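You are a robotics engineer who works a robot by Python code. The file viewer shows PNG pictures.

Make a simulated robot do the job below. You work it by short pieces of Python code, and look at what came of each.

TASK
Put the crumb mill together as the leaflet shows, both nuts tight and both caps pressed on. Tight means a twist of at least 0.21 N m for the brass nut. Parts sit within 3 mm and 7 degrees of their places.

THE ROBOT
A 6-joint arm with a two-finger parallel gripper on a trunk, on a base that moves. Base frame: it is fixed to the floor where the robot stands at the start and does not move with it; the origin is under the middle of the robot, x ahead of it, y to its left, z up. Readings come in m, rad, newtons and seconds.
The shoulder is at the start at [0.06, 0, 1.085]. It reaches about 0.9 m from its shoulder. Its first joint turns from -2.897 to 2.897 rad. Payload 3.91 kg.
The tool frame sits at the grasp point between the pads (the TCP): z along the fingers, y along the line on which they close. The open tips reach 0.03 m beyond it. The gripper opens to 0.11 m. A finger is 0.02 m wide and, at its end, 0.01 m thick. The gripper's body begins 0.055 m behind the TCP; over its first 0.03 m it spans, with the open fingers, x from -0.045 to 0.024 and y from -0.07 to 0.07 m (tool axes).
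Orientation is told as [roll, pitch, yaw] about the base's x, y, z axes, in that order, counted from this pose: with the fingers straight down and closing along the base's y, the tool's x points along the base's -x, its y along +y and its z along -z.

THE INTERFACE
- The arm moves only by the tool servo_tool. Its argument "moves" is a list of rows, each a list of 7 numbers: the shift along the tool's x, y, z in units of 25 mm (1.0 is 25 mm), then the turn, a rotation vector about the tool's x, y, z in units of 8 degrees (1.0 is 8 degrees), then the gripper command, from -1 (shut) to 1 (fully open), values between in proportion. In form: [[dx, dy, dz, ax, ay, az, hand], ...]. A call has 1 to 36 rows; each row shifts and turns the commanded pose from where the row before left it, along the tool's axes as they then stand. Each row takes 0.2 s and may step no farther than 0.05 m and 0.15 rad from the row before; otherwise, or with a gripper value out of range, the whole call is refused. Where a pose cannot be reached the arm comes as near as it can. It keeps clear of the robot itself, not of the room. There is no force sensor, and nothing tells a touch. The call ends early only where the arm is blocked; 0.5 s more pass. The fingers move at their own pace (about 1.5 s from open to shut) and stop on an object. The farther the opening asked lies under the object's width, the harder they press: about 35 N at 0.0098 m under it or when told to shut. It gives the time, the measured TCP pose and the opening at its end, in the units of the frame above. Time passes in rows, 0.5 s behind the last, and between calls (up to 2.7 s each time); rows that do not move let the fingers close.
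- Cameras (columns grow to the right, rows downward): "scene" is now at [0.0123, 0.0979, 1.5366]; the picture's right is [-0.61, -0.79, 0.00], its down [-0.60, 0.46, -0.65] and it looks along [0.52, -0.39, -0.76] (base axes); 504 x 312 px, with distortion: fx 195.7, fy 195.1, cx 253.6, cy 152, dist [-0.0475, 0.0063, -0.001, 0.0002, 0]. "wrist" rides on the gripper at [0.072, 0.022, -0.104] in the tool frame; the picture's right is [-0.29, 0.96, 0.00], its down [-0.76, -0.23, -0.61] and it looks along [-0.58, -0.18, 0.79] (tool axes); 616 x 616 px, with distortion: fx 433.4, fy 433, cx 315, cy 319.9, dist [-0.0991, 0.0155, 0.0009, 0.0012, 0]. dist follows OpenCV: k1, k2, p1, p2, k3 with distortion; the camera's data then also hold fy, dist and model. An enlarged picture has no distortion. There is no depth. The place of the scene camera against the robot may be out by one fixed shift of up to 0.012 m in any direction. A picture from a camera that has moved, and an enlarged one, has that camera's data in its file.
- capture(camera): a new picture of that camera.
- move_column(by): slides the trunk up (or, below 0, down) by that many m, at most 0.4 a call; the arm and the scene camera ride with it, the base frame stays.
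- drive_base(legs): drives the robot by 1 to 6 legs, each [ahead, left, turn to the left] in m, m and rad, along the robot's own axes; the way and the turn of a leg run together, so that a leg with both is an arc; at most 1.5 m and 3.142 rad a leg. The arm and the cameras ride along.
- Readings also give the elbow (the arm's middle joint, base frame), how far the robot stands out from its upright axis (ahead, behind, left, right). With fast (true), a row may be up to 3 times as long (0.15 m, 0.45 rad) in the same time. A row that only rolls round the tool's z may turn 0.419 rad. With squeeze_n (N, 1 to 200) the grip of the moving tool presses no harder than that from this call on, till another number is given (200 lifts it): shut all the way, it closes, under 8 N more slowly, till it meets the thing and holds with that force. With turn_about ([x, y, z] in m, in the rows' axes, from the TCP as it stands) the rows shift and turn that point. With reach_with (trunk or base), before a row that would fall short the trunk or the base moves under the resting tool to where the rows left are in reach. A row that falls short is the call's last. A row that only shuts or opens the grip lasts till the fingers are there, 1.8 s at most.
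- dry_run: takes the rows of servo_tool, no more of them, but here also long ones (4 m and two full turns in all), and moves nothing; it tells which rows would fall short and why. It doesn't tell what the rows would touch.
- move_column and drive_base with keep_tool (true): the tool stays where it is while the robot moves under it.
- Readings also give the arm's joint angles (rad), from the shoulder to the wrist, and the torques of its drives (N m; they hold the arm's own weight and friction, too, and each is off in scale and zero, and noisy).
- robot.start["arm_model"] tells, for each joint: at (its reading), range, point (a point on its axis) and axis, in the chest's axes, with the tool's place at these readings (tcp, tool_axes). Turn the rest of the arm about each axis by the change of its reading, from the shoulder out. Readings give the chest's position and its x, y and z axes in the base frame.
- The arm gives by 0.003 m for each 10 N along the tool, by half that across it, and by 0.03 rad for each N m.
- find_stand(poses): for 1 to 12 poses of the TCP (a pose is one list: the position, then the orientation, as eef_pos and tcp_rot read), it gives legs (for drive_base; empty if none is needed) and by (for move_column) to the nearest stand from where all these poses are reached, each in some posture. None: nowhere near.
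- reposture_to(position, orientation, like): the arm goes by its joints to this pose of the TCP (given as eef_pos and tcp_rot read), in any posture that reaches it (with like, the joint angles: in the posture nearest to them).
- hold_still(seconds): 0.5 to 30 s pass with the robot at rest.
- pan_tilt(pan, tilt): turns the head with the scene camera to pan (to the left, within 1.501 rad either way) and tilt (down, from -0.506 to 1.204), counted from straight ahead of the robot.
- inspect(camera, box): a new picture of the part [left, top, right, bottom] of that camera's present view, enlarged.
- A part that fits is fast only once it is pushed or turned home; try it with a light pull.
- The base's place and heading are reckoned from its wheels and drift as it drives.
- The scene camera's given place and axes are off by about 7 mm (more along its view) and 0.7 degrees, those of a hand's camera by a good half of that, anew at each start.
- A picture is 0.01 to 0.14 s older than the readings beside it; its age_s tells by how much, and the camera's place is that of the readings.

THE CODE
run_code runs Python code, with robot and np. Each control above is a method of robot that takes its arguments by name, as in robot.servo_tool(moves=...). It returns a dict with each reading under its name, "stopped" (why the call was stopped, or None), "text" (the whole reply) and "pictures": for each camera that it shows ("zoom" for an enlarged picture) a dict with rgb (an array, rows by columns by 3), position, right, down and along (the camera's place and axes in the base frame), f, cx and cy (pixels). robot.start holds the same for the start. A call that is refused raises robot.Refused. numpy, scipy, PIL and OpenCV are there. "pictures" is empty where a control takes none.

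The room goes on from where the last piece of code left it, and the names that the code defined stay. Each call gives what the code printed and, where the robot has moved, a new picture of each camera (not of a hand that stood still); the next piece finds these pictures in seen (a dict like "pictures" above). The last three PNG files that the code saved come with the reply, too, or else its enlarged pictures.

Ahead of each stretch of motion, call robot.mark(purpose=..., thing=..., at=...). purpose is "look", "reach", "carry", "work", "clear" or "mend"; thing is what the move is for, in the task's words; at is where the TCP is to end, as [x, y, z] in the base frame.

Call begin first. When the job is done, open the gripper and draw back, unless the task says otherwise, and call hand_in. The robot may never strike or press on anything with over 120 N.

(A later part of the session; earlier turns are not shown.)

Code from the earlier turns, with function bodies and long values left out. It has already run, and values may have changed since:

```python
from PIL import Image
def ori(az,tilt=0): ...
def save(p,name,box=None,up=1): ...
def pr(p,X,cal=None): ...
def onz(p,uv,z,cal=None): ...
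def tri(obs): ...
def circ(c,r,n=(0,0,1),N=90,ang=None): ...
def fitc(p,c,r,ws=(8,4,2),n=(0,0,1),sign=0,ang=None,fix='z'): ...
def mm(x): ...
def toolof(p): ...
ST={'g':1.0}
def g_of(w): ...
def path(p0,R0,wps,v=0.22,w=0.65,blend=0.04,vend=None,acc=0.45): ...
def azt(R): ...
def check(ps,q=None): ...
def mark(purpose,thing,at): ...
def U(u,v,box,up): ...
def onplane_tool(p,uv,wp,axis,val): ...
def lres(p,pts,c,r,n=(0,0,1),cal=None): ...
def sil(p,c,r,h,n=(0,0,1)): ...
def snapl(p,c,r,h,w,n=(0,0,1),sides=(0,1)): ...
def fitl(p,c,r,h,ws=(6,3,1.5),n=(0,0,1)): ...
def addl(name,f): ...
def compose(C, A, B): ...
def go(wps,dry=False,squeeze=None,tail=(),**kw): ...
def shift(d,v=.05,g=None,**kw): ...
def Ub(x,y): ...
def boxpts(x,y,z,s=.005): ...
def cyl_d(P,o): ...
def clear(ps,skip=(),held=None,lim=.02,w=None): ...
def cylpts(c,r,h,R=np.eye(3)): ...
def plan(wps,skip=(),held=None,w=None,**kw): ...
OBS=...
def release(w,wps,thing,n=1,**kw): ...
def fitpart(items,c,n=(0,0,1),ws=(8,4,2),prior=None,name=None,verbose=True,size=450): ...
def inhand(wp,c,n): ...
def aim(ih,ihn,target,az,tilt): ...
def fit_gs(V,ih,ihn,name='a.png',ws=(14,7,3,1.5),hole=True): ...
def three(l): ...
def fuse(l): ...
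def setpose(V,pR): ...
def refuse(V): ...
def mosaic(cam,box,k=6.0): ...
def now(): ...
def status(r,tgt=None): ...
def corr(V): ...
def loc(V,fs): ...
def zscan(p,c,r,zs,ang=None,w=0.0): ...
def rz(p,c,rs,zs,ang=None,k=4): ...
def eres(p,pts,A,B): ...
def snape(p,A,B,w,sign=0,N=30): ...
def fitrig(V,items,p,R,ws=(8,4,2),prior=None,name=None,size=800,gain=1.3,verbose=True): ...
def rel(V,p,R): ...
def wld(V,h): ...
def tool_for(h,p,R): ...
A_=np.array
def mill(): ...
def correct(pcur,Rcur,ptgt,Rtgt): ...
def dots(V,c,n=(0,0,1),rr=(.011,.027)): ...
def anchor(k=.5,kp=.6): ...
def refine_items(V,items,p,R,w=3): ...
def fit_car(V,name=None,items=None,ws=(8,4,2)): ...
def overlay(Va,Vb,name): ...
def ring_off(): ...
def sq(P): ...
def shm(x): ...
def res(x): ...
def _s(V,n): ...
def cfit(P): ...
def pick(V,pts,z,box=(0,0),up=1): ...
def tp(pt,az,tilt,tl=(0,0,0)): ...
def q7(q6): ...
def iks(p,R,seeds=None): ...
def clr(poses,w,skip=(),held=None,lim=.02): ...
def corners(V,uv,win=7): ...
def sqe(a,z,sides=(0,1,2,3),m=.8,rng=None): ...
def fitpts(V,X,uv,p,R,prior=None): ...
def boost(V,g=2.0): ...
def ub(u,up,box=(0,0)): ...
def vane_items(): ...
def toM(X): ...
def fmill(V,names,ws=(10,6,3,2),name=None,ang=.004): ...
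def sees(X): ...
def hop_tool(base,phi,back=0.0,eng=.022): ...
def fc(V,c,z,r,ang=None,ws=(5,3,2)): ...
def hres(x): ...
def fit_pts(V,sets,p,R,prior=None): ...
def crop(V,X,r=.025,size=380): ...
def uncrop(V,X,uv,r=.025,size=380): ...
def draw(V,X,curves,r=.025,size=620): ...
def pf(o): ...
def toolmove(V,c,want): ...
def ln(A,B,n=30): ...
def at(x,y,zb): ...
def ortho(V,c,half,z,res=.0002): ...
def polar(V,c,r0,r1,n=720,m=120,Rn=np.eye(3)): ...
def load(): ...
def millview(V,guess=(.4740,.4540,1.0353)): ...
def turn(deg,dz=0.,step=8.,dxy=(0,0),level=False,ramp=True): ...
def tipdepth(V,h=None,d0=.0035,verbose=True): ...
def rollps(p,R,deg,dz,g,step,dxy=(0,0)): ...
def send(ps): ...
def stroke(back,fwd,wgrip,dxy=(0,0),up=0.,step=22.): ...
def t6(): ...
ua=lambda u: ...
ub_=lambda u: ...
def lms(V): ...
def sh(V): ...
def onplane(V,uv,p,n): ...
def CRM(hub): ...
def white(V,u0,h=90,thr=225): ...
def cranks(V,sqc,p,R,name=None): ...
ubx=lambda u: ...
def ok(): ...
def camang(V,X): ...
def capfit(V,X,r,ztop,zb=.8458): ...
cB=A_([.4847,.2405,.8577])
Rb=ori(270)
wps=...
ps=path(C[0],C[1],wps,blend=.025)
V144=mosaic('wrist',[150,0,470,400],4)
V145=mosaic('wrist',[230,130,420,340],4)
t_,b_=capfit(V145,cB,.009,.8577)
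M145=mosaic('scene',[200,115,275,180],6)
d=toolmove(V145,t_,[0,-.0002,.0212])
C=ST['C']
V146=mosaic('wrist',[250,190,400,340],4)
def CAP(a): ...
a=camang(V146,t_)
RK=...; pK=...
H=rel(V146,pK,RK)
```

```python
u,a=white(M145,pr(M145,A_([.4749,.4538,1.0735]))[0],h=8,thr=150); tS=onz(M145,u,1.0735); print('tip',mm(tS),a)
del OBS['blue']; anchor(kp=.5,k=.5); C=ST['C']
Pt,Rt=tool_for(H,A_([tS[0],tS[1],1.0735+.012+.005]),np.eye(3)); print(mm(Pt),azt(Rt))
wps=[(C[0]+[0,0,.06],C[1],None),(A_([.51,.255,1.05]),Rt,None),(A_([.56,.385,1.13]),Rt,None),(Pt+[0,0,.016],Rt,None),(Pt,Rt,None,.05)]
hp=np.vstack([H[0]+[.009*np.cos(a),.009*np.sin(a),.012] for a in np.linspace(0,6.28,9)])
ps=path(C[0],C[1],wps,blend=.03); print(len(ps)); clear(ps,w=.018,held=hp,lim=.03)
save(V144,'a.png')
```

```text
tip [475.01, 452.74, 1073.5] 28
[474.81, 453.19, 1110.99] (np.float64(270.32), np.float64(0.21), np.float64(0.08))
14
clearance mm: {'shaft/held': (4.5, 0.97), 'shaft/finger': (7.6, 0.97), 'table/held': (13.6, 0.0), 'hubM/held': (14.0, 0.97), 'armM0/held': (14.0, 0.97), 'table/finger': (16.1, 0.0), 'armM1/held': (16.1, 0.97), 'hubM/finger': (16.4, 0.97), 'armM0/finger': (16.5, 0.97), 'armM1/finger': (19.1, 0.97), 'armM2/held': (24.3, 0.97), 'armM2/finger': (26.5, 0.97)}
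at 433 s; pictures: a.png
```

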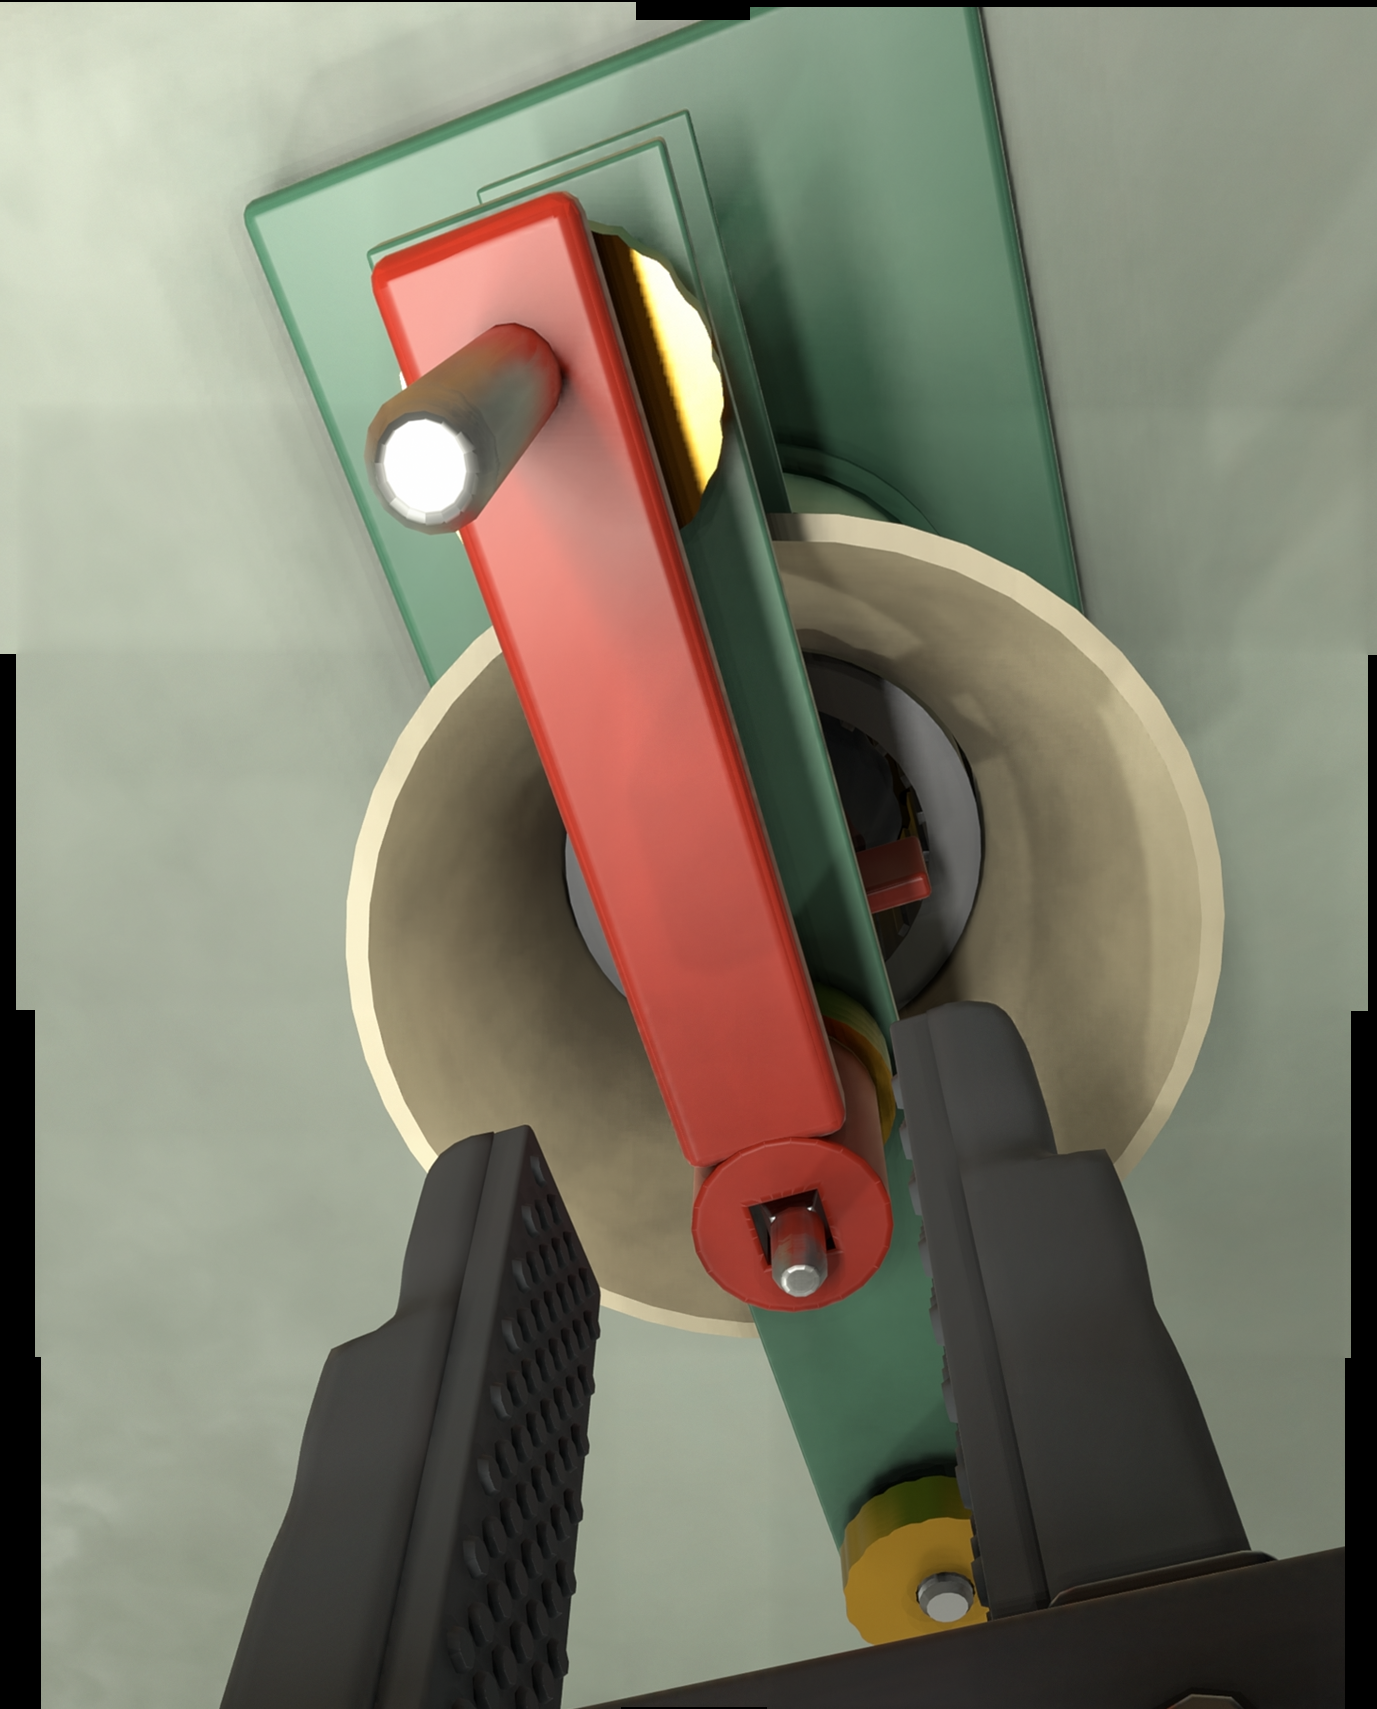

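```python
mark('carry','blue cap',Pt-[0,0,.015])
send(ps)
V147=mosaic('wrist',[150,0,470,400],4); save(V147,'a.png')
M147=mosaic('scene',[200,115,275,180],6); save(M147,'b.png',up=3)
```

```text
t=436.7 stop=None tcp=[475.86, 452.54, 1113.16] az/tilt/roll=[270.35, 0.2, -0.02] open=17.1 meas-cmd=[1.05, -0.65, 2.17] [0.02, -0.1, 0.03]
   q [-0.656, 0.651, 1.051, -0.002, 1.44, -0.918] tau [0.76, -17.42, -9.82, -0.02, 0.06, 0.01] chest z 1.0856
at 437 s; pictures: scene, wrist, a.png, b.png
```

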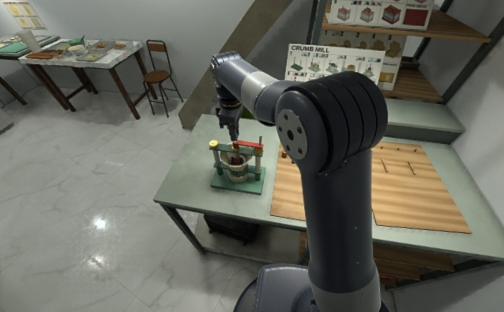

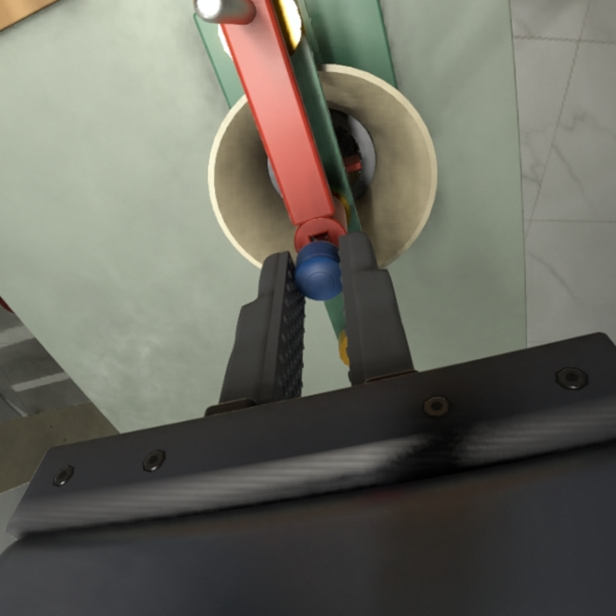

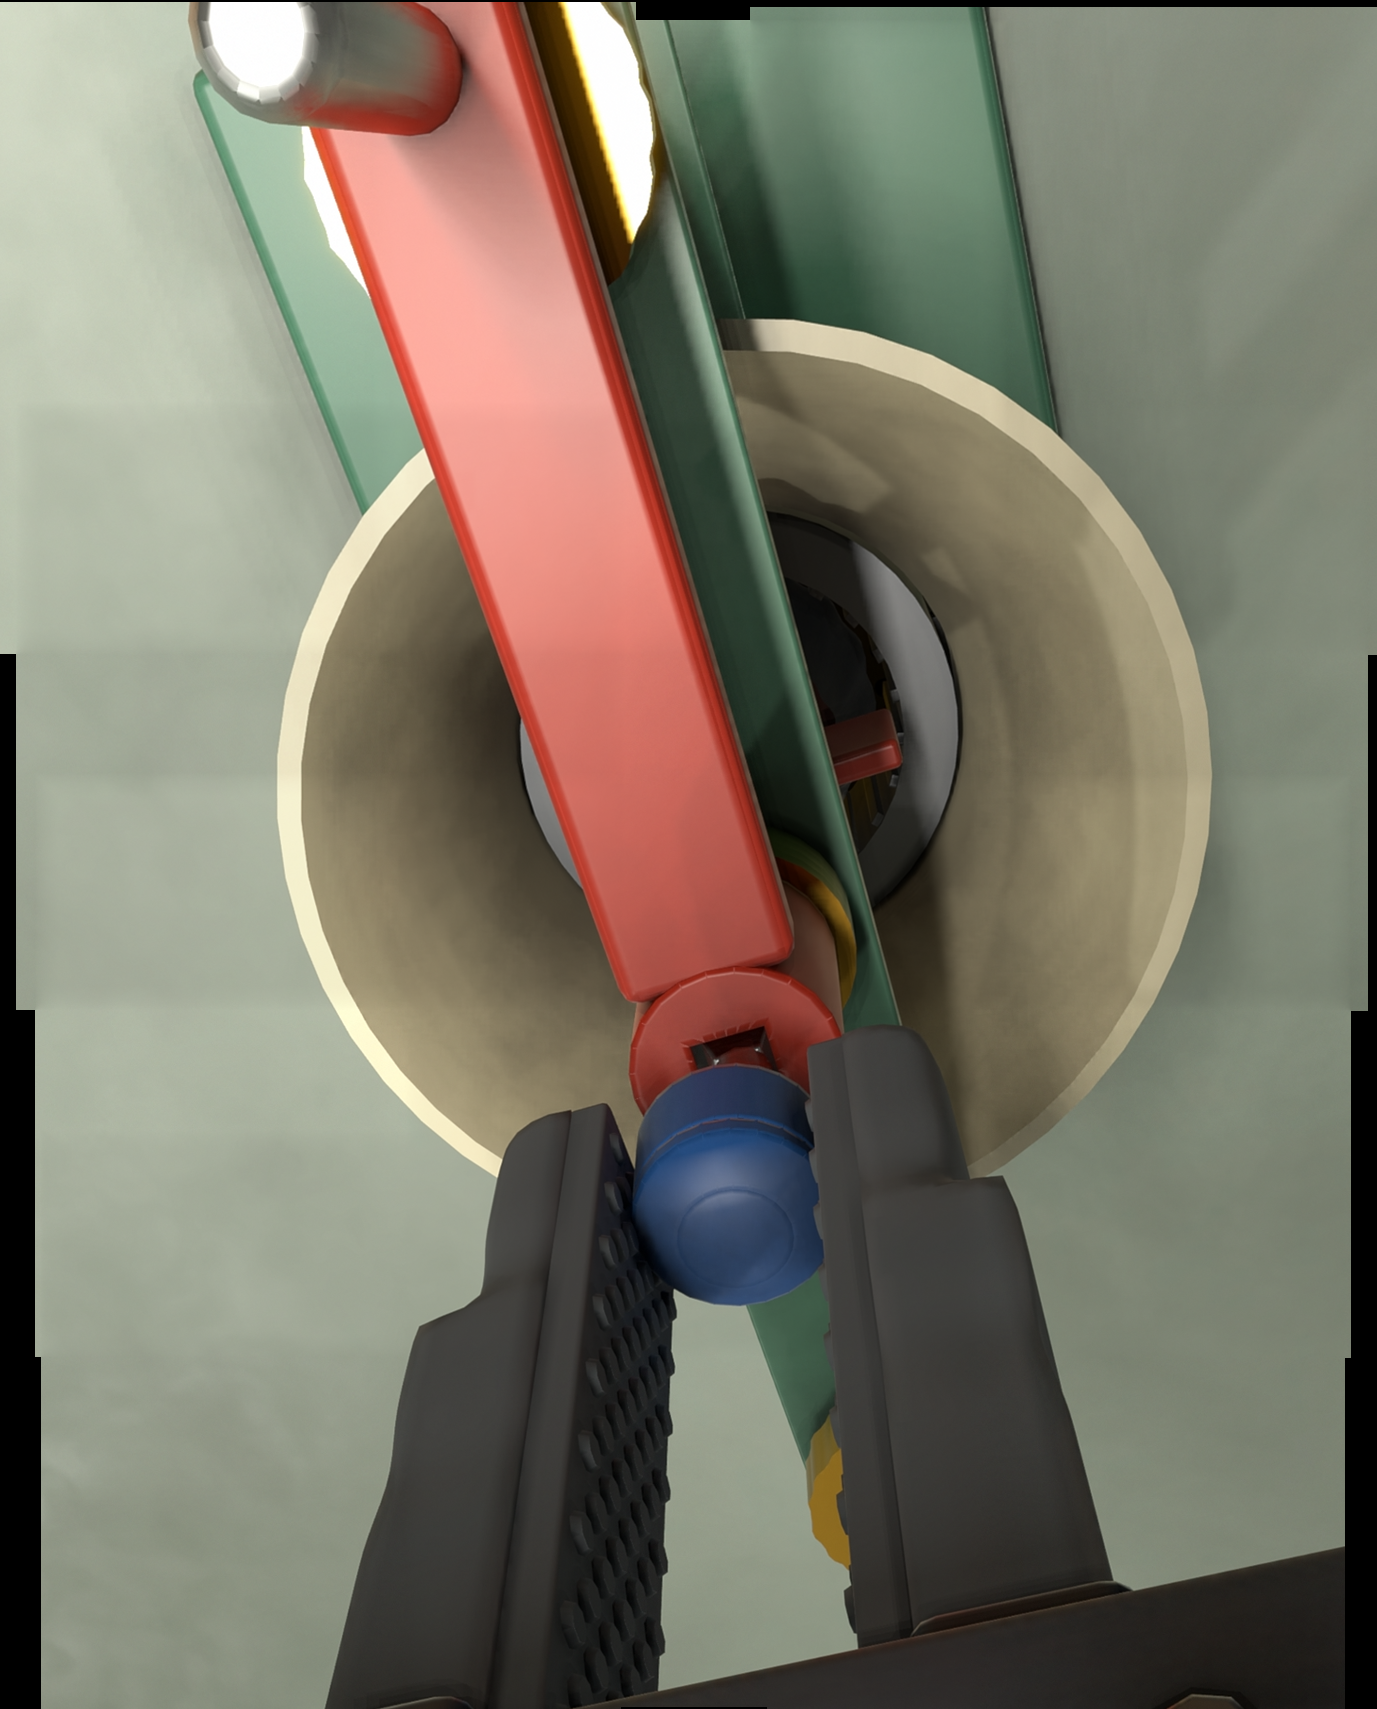

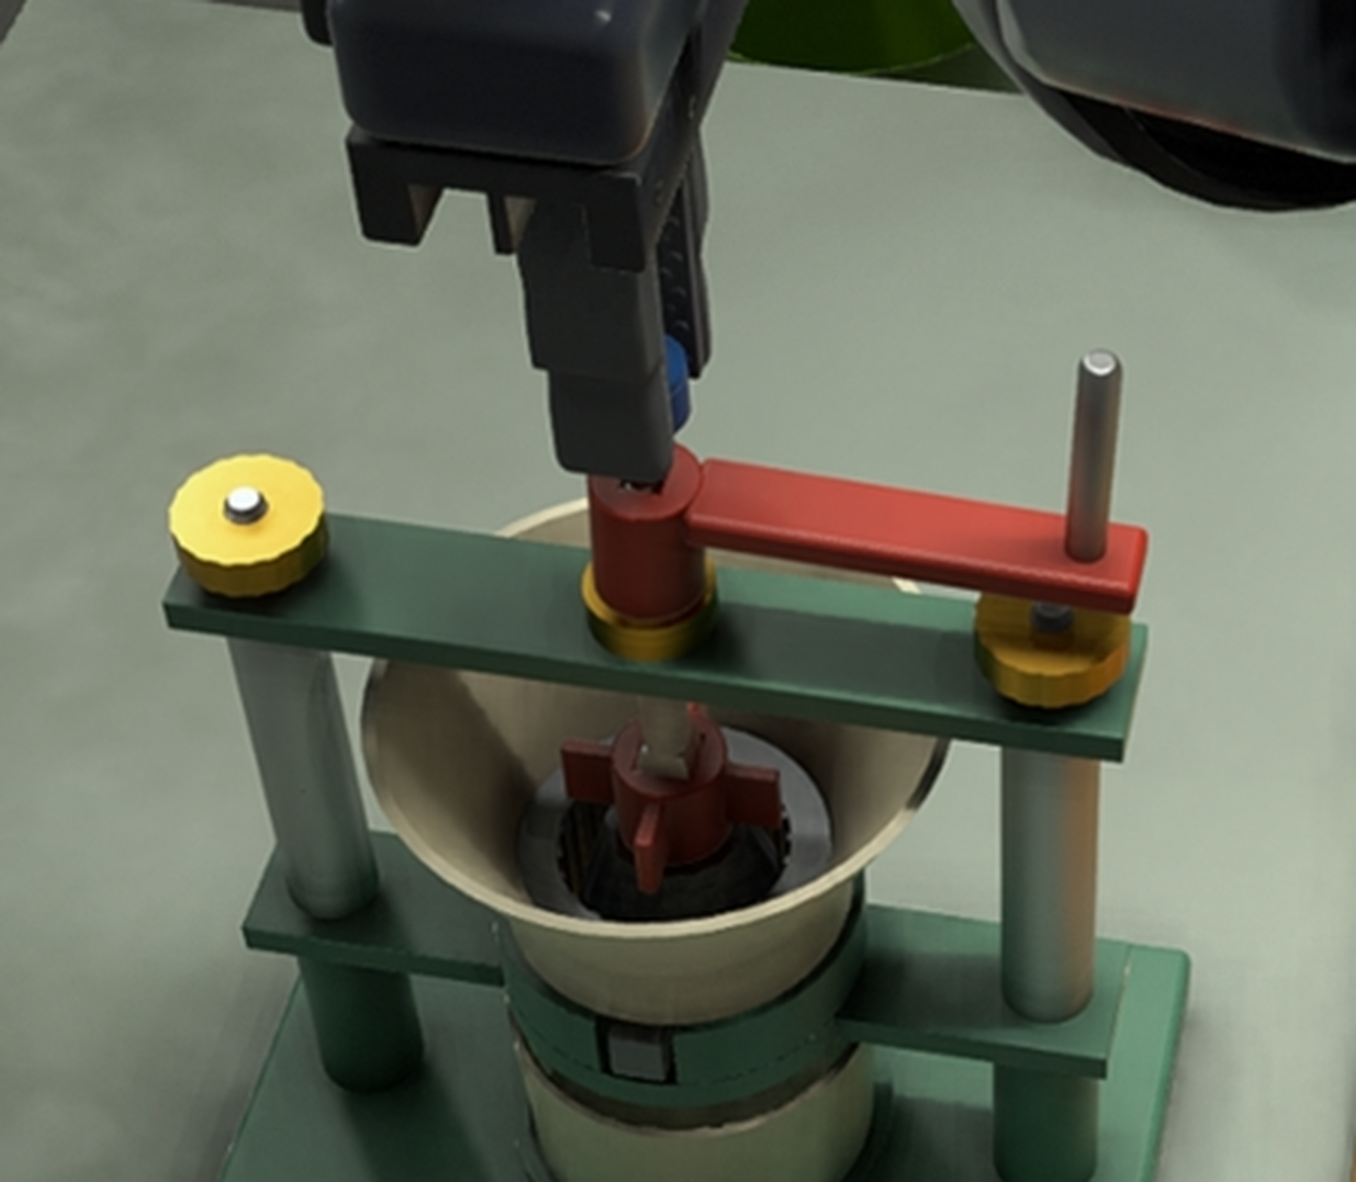

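```python
h1,_=pf(fitc(V144,A_([.4747,.4545,.9997]),.0602,ws=(16,10,6,3),fix='r'))
h2,_=pf(fitc(V147,A_([.4747,.4545,.9997]),.0602,ws=(16,10,6,3),fix='r'))
dz1,dz2=h1[2]-.9997,h2[2]-.9997
ax=A_([0,-.03,1.]); ax/=np.linalg.norm(ax)
u1,_=pf(fitc(V144,onz(V144,(792,1223),1.063+dz1),.0108,ws=(8,4,2),n=ax,fix='z'))
u2,_=pf(fitc(V147,u1+h2-h1,.0108,ws=(8,4,2),n=ax,ang=np.linspace(205,370,50),fix='z'))
tp1=onz(V144,(800,1280),1.0735+dz1); print('tip in 144',mm(tp1),'tip-hub',mm(tp1-u1),'hub-hopper',mm(u1-h1),mm(u2-h2))
print('tri hub',tri([(dict(V144,position=V144['position']+h2-h1),pr(V144,u1)[0]),(V147,pr(V147,u2)[0])]))
pK,RK=fitrig(V147,CAP(camang(V147,wld(V147,H)[0])),*wld(V147,H),ws=(6,4,2),prior=[.002]*3+[.005]*3)[:2]; print(mm(rel(V147,pK,RK)[0]))
pK=wld(V147,H)[0]; tp2=tp1-u1+u2; print('tip',mm(tp2),'cap',mm(pK),'d',mm(tp2-pK))
# the two glints at the pin's foot
for V,uu in ((V144,[(772,1215),(816,1207)]),(V147,[(717,1062),(763,1050)])):
    u=A_(uu).mean(0); save(V,'a.png' if V is V144 else 'b.png',(int(u[0])-100,int(u[1])-80,int(u[0])+100,int(u[1])+120),5)
```

```text
[474.78, 454.98, 999.43] r 60.20 frac 0.65 rms 0.30
[475.42, 454.99, 999.33] r 60.20 frac 0.72 rms 0.34
[475.38, 453.18, 1062.73] r 11.05 frac 0.88 rms 0.48
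[476.21, 453.41, 1062.63] r 10.74 frac 0.70 rms 0.42
tip in 144 [474.91, 453.21, 1073.23] tip-hub [-0.47, 0.03, 10.5] hub-hopper [0.6, -1.8, 63.3] [0.8, -1.58, 63.3]
tri hub (array([0.47630785, 0.45410196, 1.06121005]), [np.float64(0.1), np.float64(0.1)])
rig [476.04, 451.9, 1093.03] yaw 0.03 lean [-0.11 -0.03] [(39, 0.9, 0.0), (34, 0.91, -0.0)]
[0.57, -0.17, 20.13]
tip [475.74, 453.44, 1073.13] cap [476.09, 452.1, 1092.67] d [-0.35, 1.35, -19.54]
at 437 s; pictures: a.png, b.png
```

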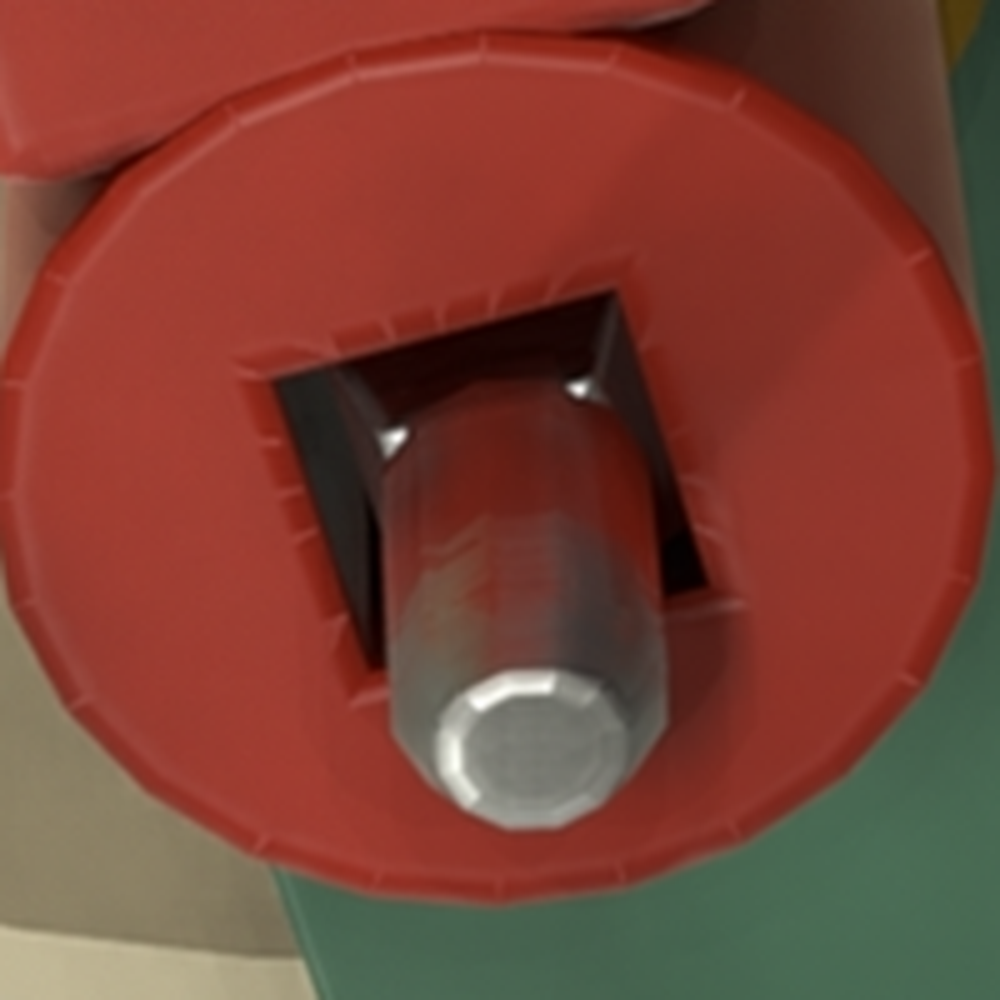

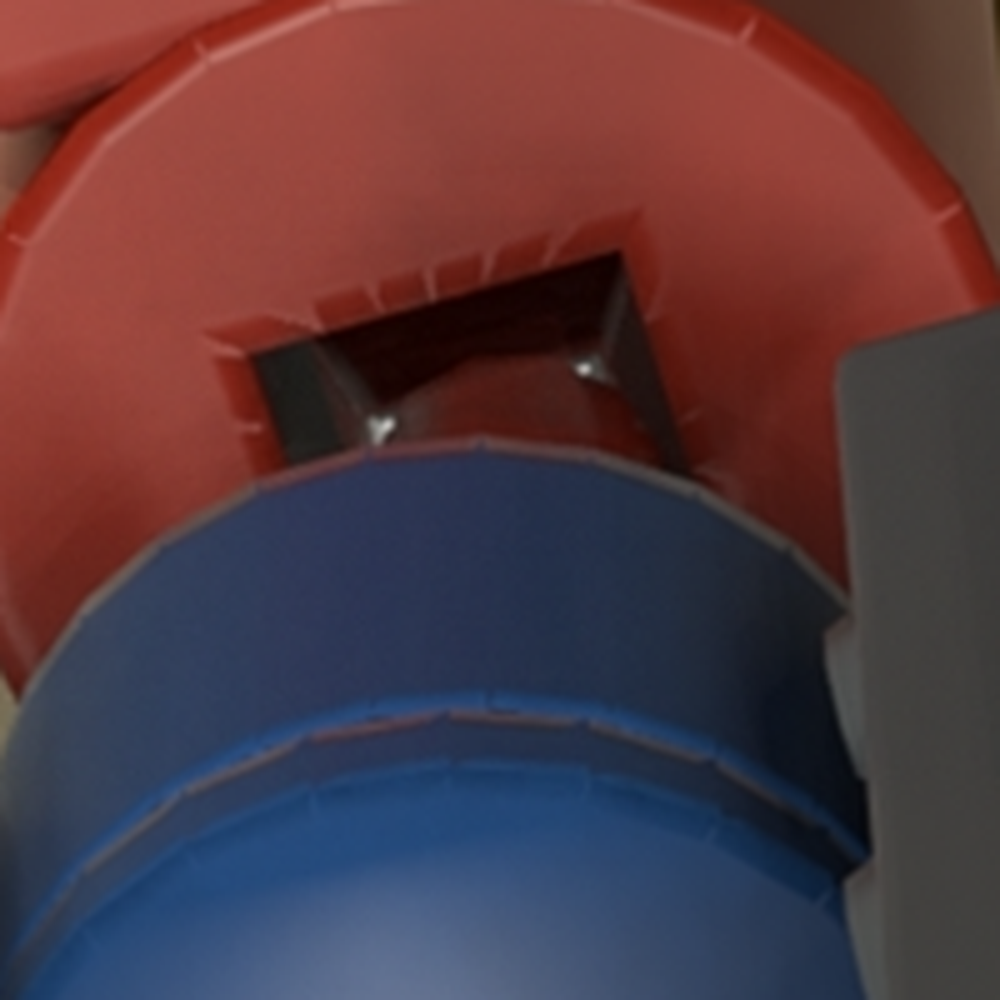

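```python
C=ST['C']; t0,e0=load()
go([(C[0]+[-.00045,.00135,-.004],C[1],None,.02),(C[0]+[-.00045,.00135,-.0115],C[1],None,.015)],blend=.001)
def capstate(Vref,zsurf=None,name='a.png'):
    V=mosaic('wrist',[170,40,450,340],4); overlay(Vref,V,name); u=pr(V,wld(V,H)[0])[0]
    save(np.array(Image.open(name)),name,(int(u[0])-220,int(u[1])-300,int(u[0])+220,int(u[1])+160),2.2)
    h,_=pf(fitc(V,A_([.4752,.455,.9995]),.0602,ws=(16,10,6,3),fix='r'))
    p,R=fitrig(V,CAP(camang(V,wld(V,H)[0])),*wld(V,H),ws=(10,6,4,2),prior=[.002]*3+[.005]*3,verbose=False)[:2]
    t,e=load(); print('in hand',mm(rel(V,p,R)[0]),'cap-hopper',mm(wld(V,H)[0]-h),'force %.1f N'%((t[1]-t0[1])/.53)); return V
V148=capstate(V147)
```

```text
t=438.0 stop=None tcp=[473.31, 453.5, 1100.41] az/tilt/roll=[270.3, 0.19, -0.0] open=17.1 meas-cmd=[-1.05, -1.04, 0.93] [0.03, -0.08, -0.01]
   q [-0.66, 0.658, 1.08, -0.002, 1.405, -0.913] tau [0.04, -17.41, -9.62, -0.05, -0.06, 0.06] chest z 1.0856
[475.05, 454.87, 998.36] r 60.20 frac 0.69 rms 0.32
in hand [0.6, -0.14, 20.07] cap-hopper [-1.51, -1.81, 81.56] force 0.0 N
at 438 s; pictures: scene, wrist, a.png
```

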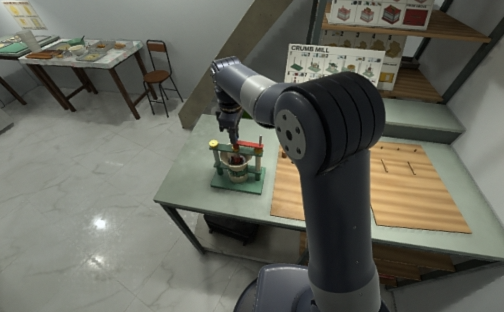

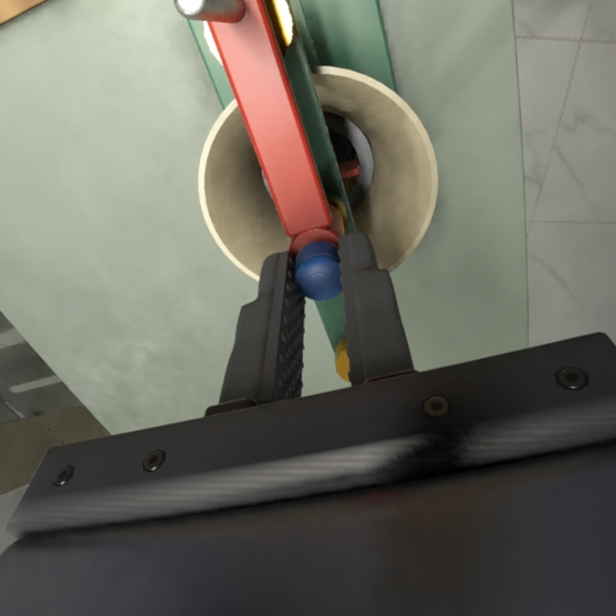

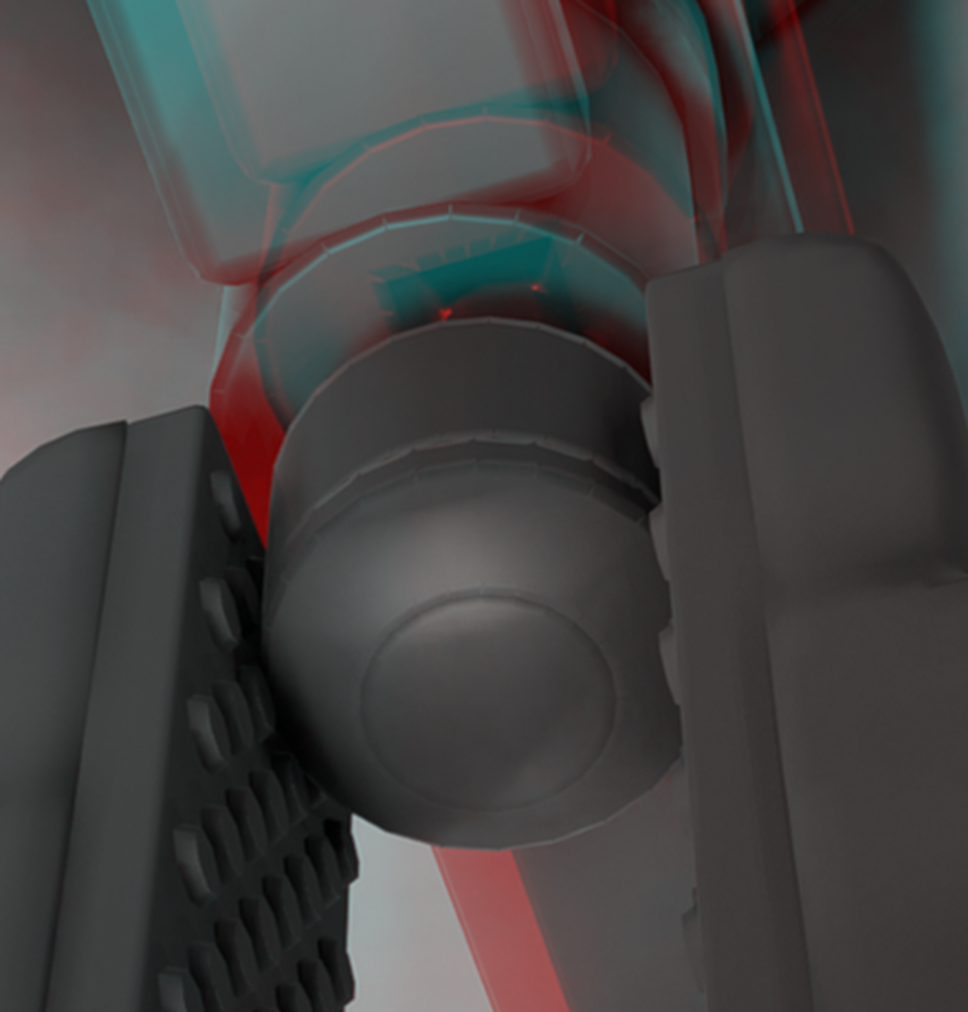

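```python
print(ST['C'][0], now()[0], load(), t0, e0)
V149=capstate(V147)
```

```text
[0.47435902 0.45453916 1.09948797] [0.47330711 0.45350213 1.10041451] (array([  0.04, -17.41,  -9.62,  -0.05,  -0.06,   0.06]), array([-0.00105191, -0.00103703,  0.00092655])) [  0.76 -17.42  -9.82  -0.02   0.06   0.01] [ 0.00104972 -0.00064859  0.00217039]
[475.05, 454.87, 998.36] r 60.20 frac 0.69 rms 0.32
in hand [0.6, -0.13, 20.06] cap-hopper [-1.51, -1.81, 81.57] force 0.0 N
at 438 s; pictures: a.png
```

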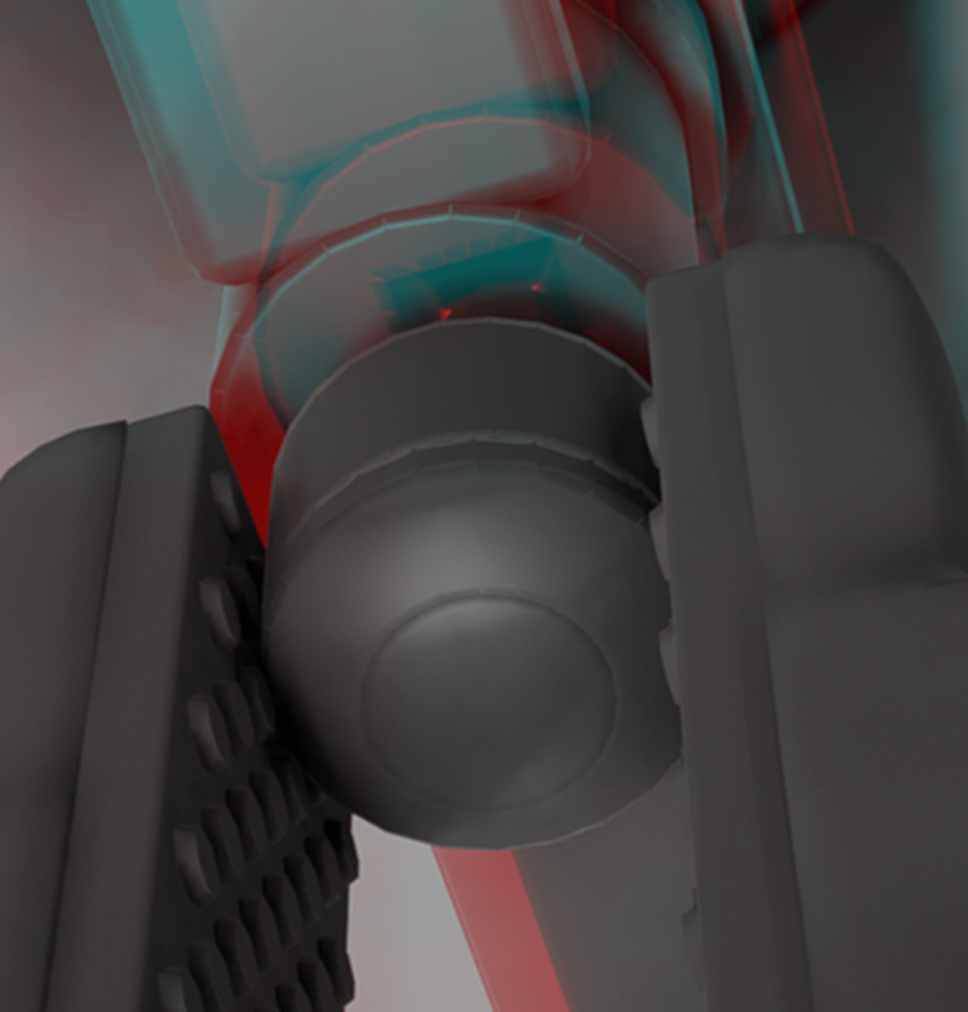

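```python
mark('work','blue cap',ST['C'][0]+[.0014,0.0002,-.008])
C=ST['C']
go([(C[0]+[.0013,.0002,-.0006],C[1],None,.02),(C[0]+[.0014,.0002,-.0035],C[1],None,.02)])
V150=capstate(V149); print(load())
```

```text
t=438.6 stop=None tcp=[475.26, 454.58, 1096.25] az/tilt/roll=[270.38, 0.24, 0.06] open=17.1 meas-cmd=[-0.5, -0.16, 0.27] [-0.03, -0.02, 0.06]
   q [-0.66, 0.667, 1.077, -0.002, 1.4, -0.915] tau [1.03, -17.61, -9.39, -0.03, -0.08, -0.08] chest z 1.0856
[475.16, 454.95, 998.36] r 60.20 frac 0.72 rms 0.35
in hand [0.47, -0.08, 20.14] cap-hopper [0.3, -0.83, 77.41] force -0.4 N
(array([  1.03, -17.61,  -9.39,  -0.03,  -0.08,  -0.08]), array([-0.00050159, -0.00015812,  0.00026619]))
at 439 s; pictures: scene, wrist, a.png
```

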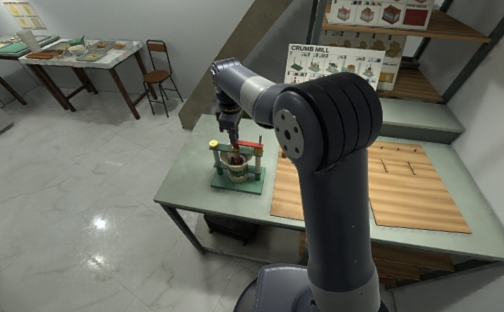

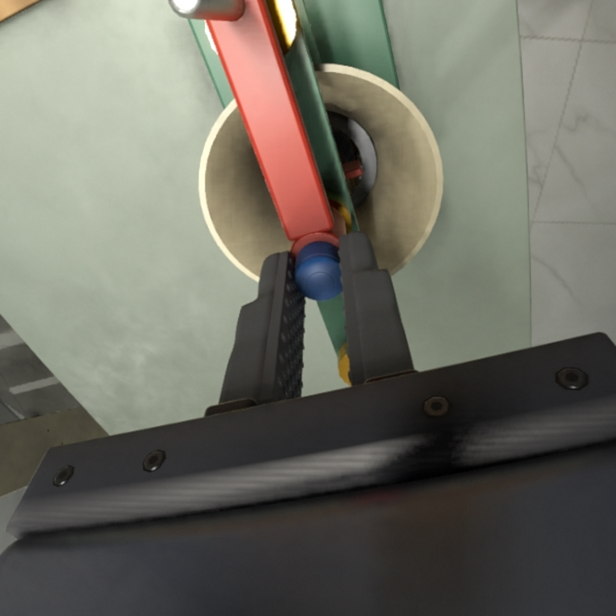

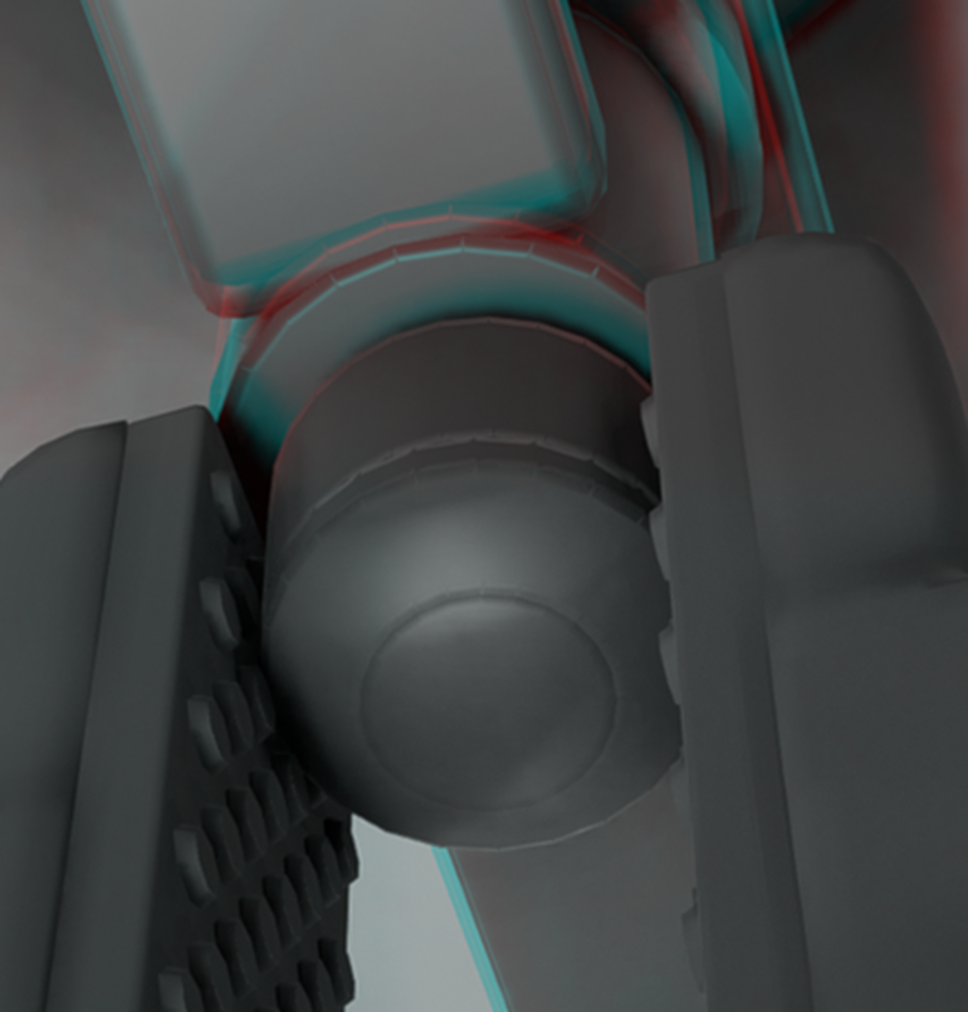

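```python
C=ST['C']
go([(C[0]+[0,-.0002,-.004],C[1],None,.02)])
V151=capstate(V150); print(load())
```

```text
t=439.1 stop=None tcp=[475.27, 454.11, 1095.92] az/tilt/roll=[270.31, 0.04, -0.0] open=17.1 meas-cmd=[-0.49, -0.43, 3.94] [0.17, -0.08, -0.01]
   q [-0.658, 0.667, 1.082, 0.0, 1.393, -0.915] tau [1.32, -15.6, -6.51, -0.08, 0.05, -0.02] chest z 1.0858
[475.06, 454.84, 999.31] r 60.20 frac 0.69 rms 0.32
in hand [0.87, 0.01, 19.57] cap-hopper [0.45, -1.11, 76.12] force 3.4 N
(array([  1.32, -15.6 ,  -6.51,  -0.08,   0.05,  -0.02]), array([-0.0004861 , -0.00042673,  0.00393636]))
at 439 s; pictures: scene, wrist, a.png
```

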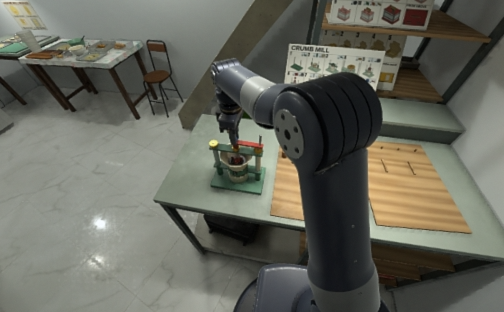

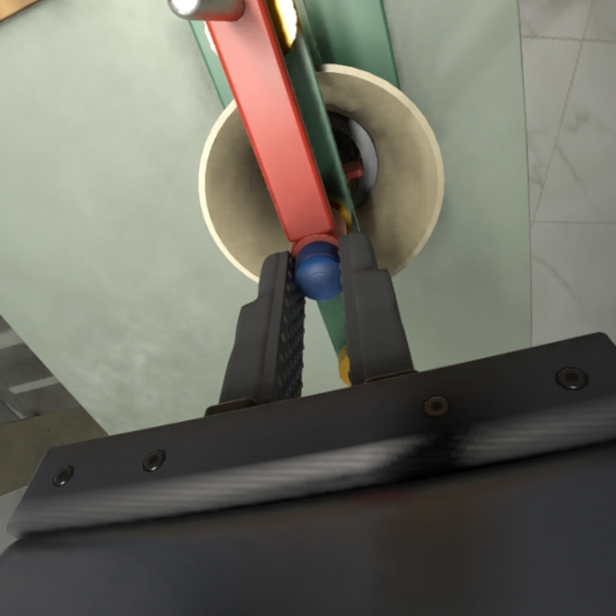

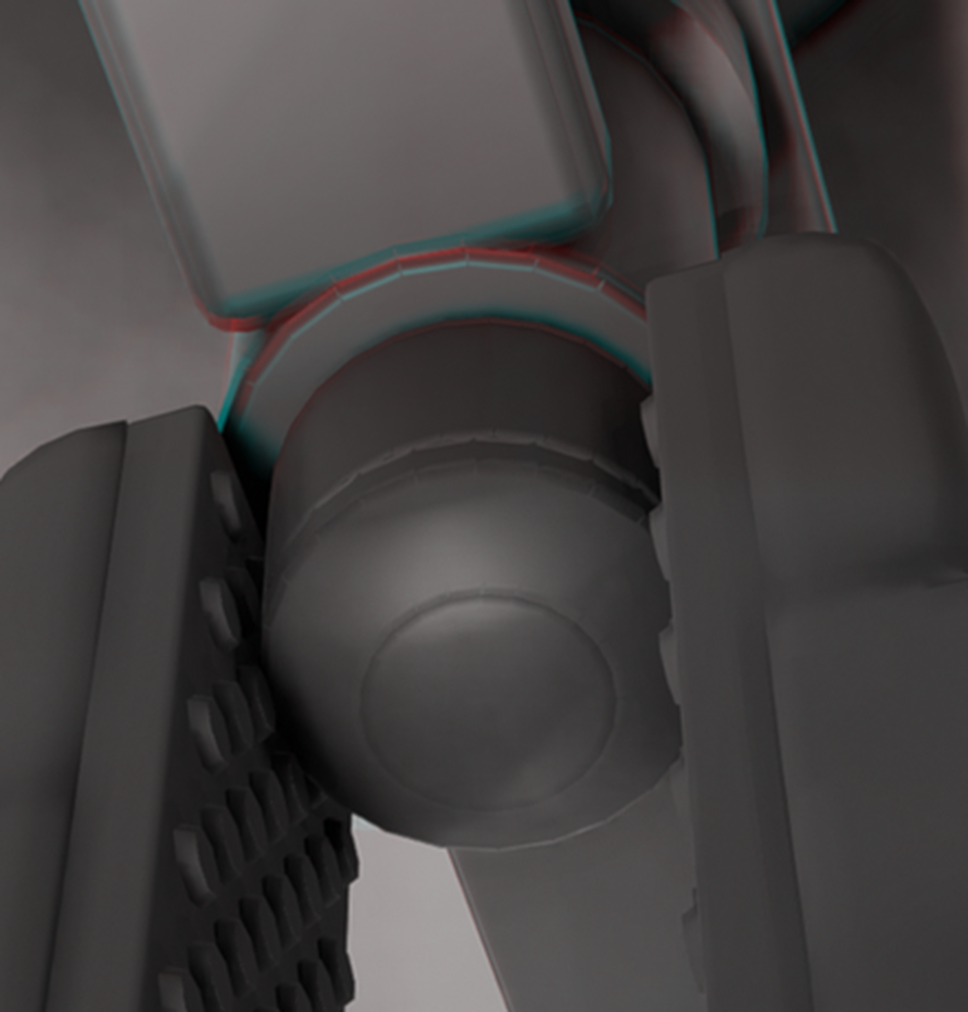

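```python
C=ST['C']
go([(C[0]+[0,0,-.005],C[1],None,.02)])
V152=capstate(V151); print(load())
```

```text
t=439.7 stop=None tcp=[475.16, 453.33, 1094.93] az/tilt/roll=[270.27, -0.17, -0.16] open=17.1 meas-cmd=[-0.59, -1.2, 7.94] [0.39, -0.24, -0.05]
   q [-0.656, 0.663, 1.087, 0.002, 1.388, -0.916] tau [1.88, -10.55, -2.38, -0.33, 0.04, -0.04] chest z 1.0852
[475.35, 454.44, 998.45] r 60.20 frac 0.72 rms 0.33
in hand [0.58, -0.15, 20.1] cap-hopper [0.1, -1.42, 75.99] force 13.0 N
(array([  1.88, -10.55,  -2.38,  -0.33,   0.04,  -0.04]), array([-0.00059466, -0.00120488,  0.00793796]))
at 440 s; pictures: scene, wrist, a.png
```

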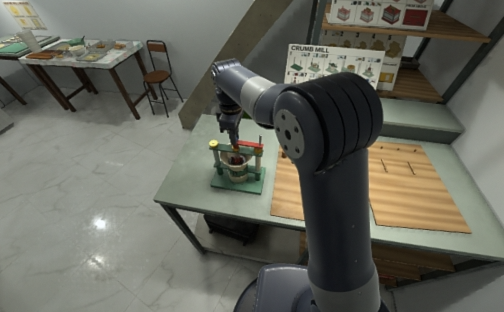

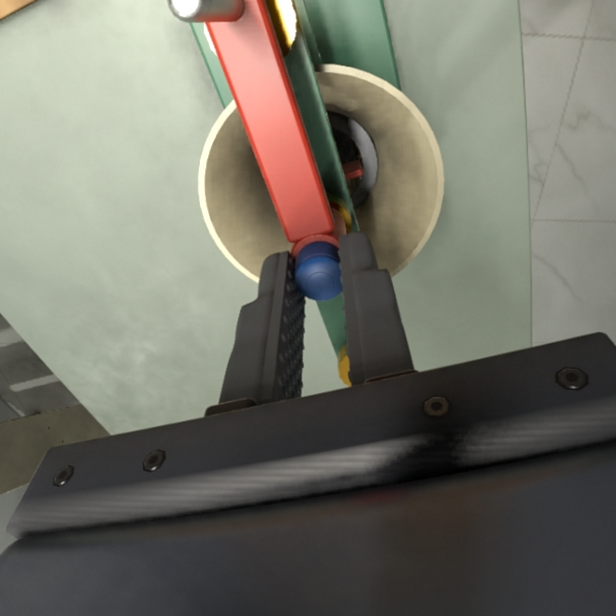

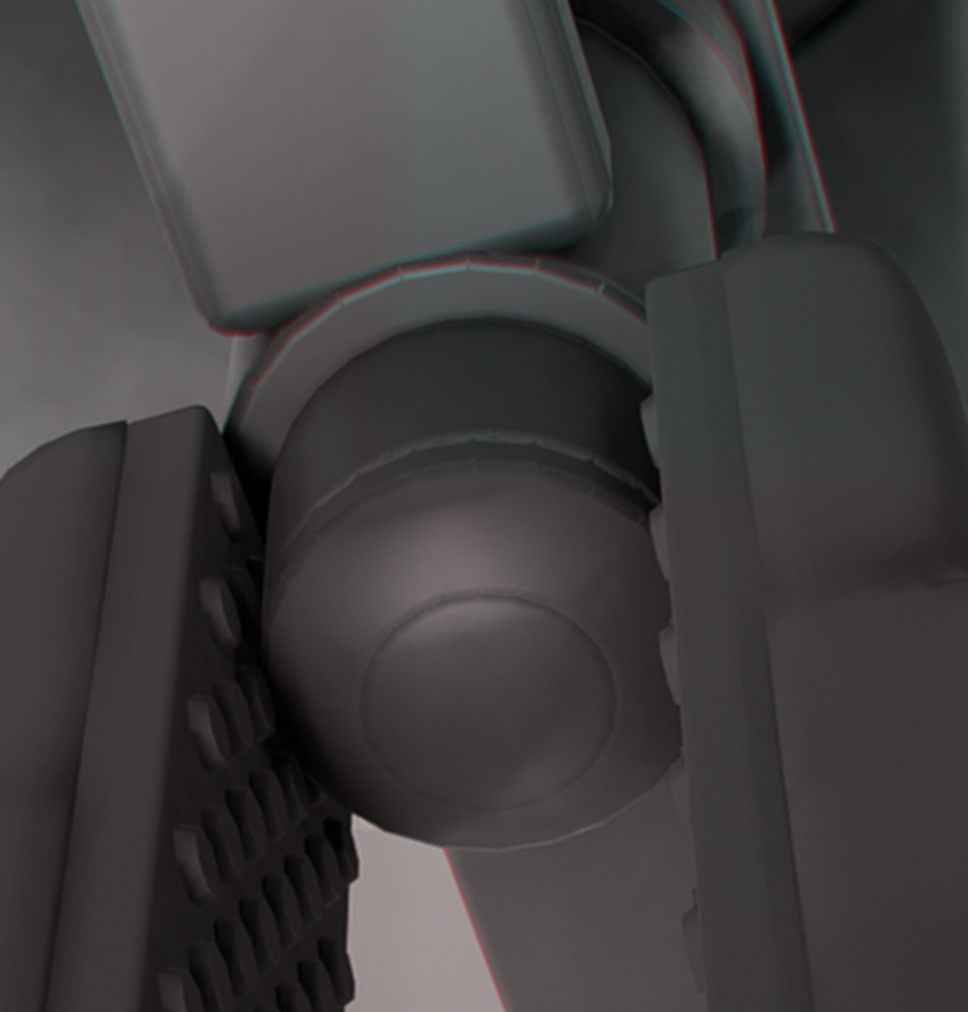

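```python
C=ST['C']
go([(C[0]+[0,0,-.003],C[1],None,.02)]); print(load())
C=ST['C']
go([(C[0]+[0,0,.003+.0077+.0018],C[1],None,.03)])
V153=capstate(V152); print(load())
```

```text
t=440.2 stop=None tcp=[474.91, 454.24, 1094.89] az/tilt/roll=[270.3, -0.19, -0.3] open=17.1 meas-cmd=[-0.85, -0.29, 10.9] [0.4, -0.38, -0.01]
   q [-0.658, 0.665, 1.087, 0.0, 1.384, -0.915] tau [0.65, -7.08, -0.22, -0.28, -0.03, 0.0] chest z 1.0852
(array([ 0.65, -7.08, -0.22, -0.28, -0.03,  0.  ]), array([-0.00085334, -0.00029452,  0.01089843]))
t=441.3 stop=None tcp=[474.78, 452.88, 1096.73] az/tilt/roll=[270.26, -0.0, 0.02] open=17.1 meas-cmd=[-0.98, -1.66, 0.25] [0.21, -0.06, -0.05]
   q [-0.656, 0.661, 1.084, 0.002, 1.396, -0.916] tau [0.72, -19.01, -10.96, -0.25, 0.3, 0.04] chest z 1.0853
[474.75, 454.69, 999.24] r 60.20 frac 0.72 rms 0.34
in hand [1.08, 0.14, 19.13] cap-hopper [0.25, -2.19, 77.01] force -3.0 N
(array([  0.72, -19.01, -10.96,  -0.25,   0.3 ,   0.04]), array([-0.00097516, -0.00166324,  0.00024674]))
at 441 s; pictures: scene, wrist, a.png
```

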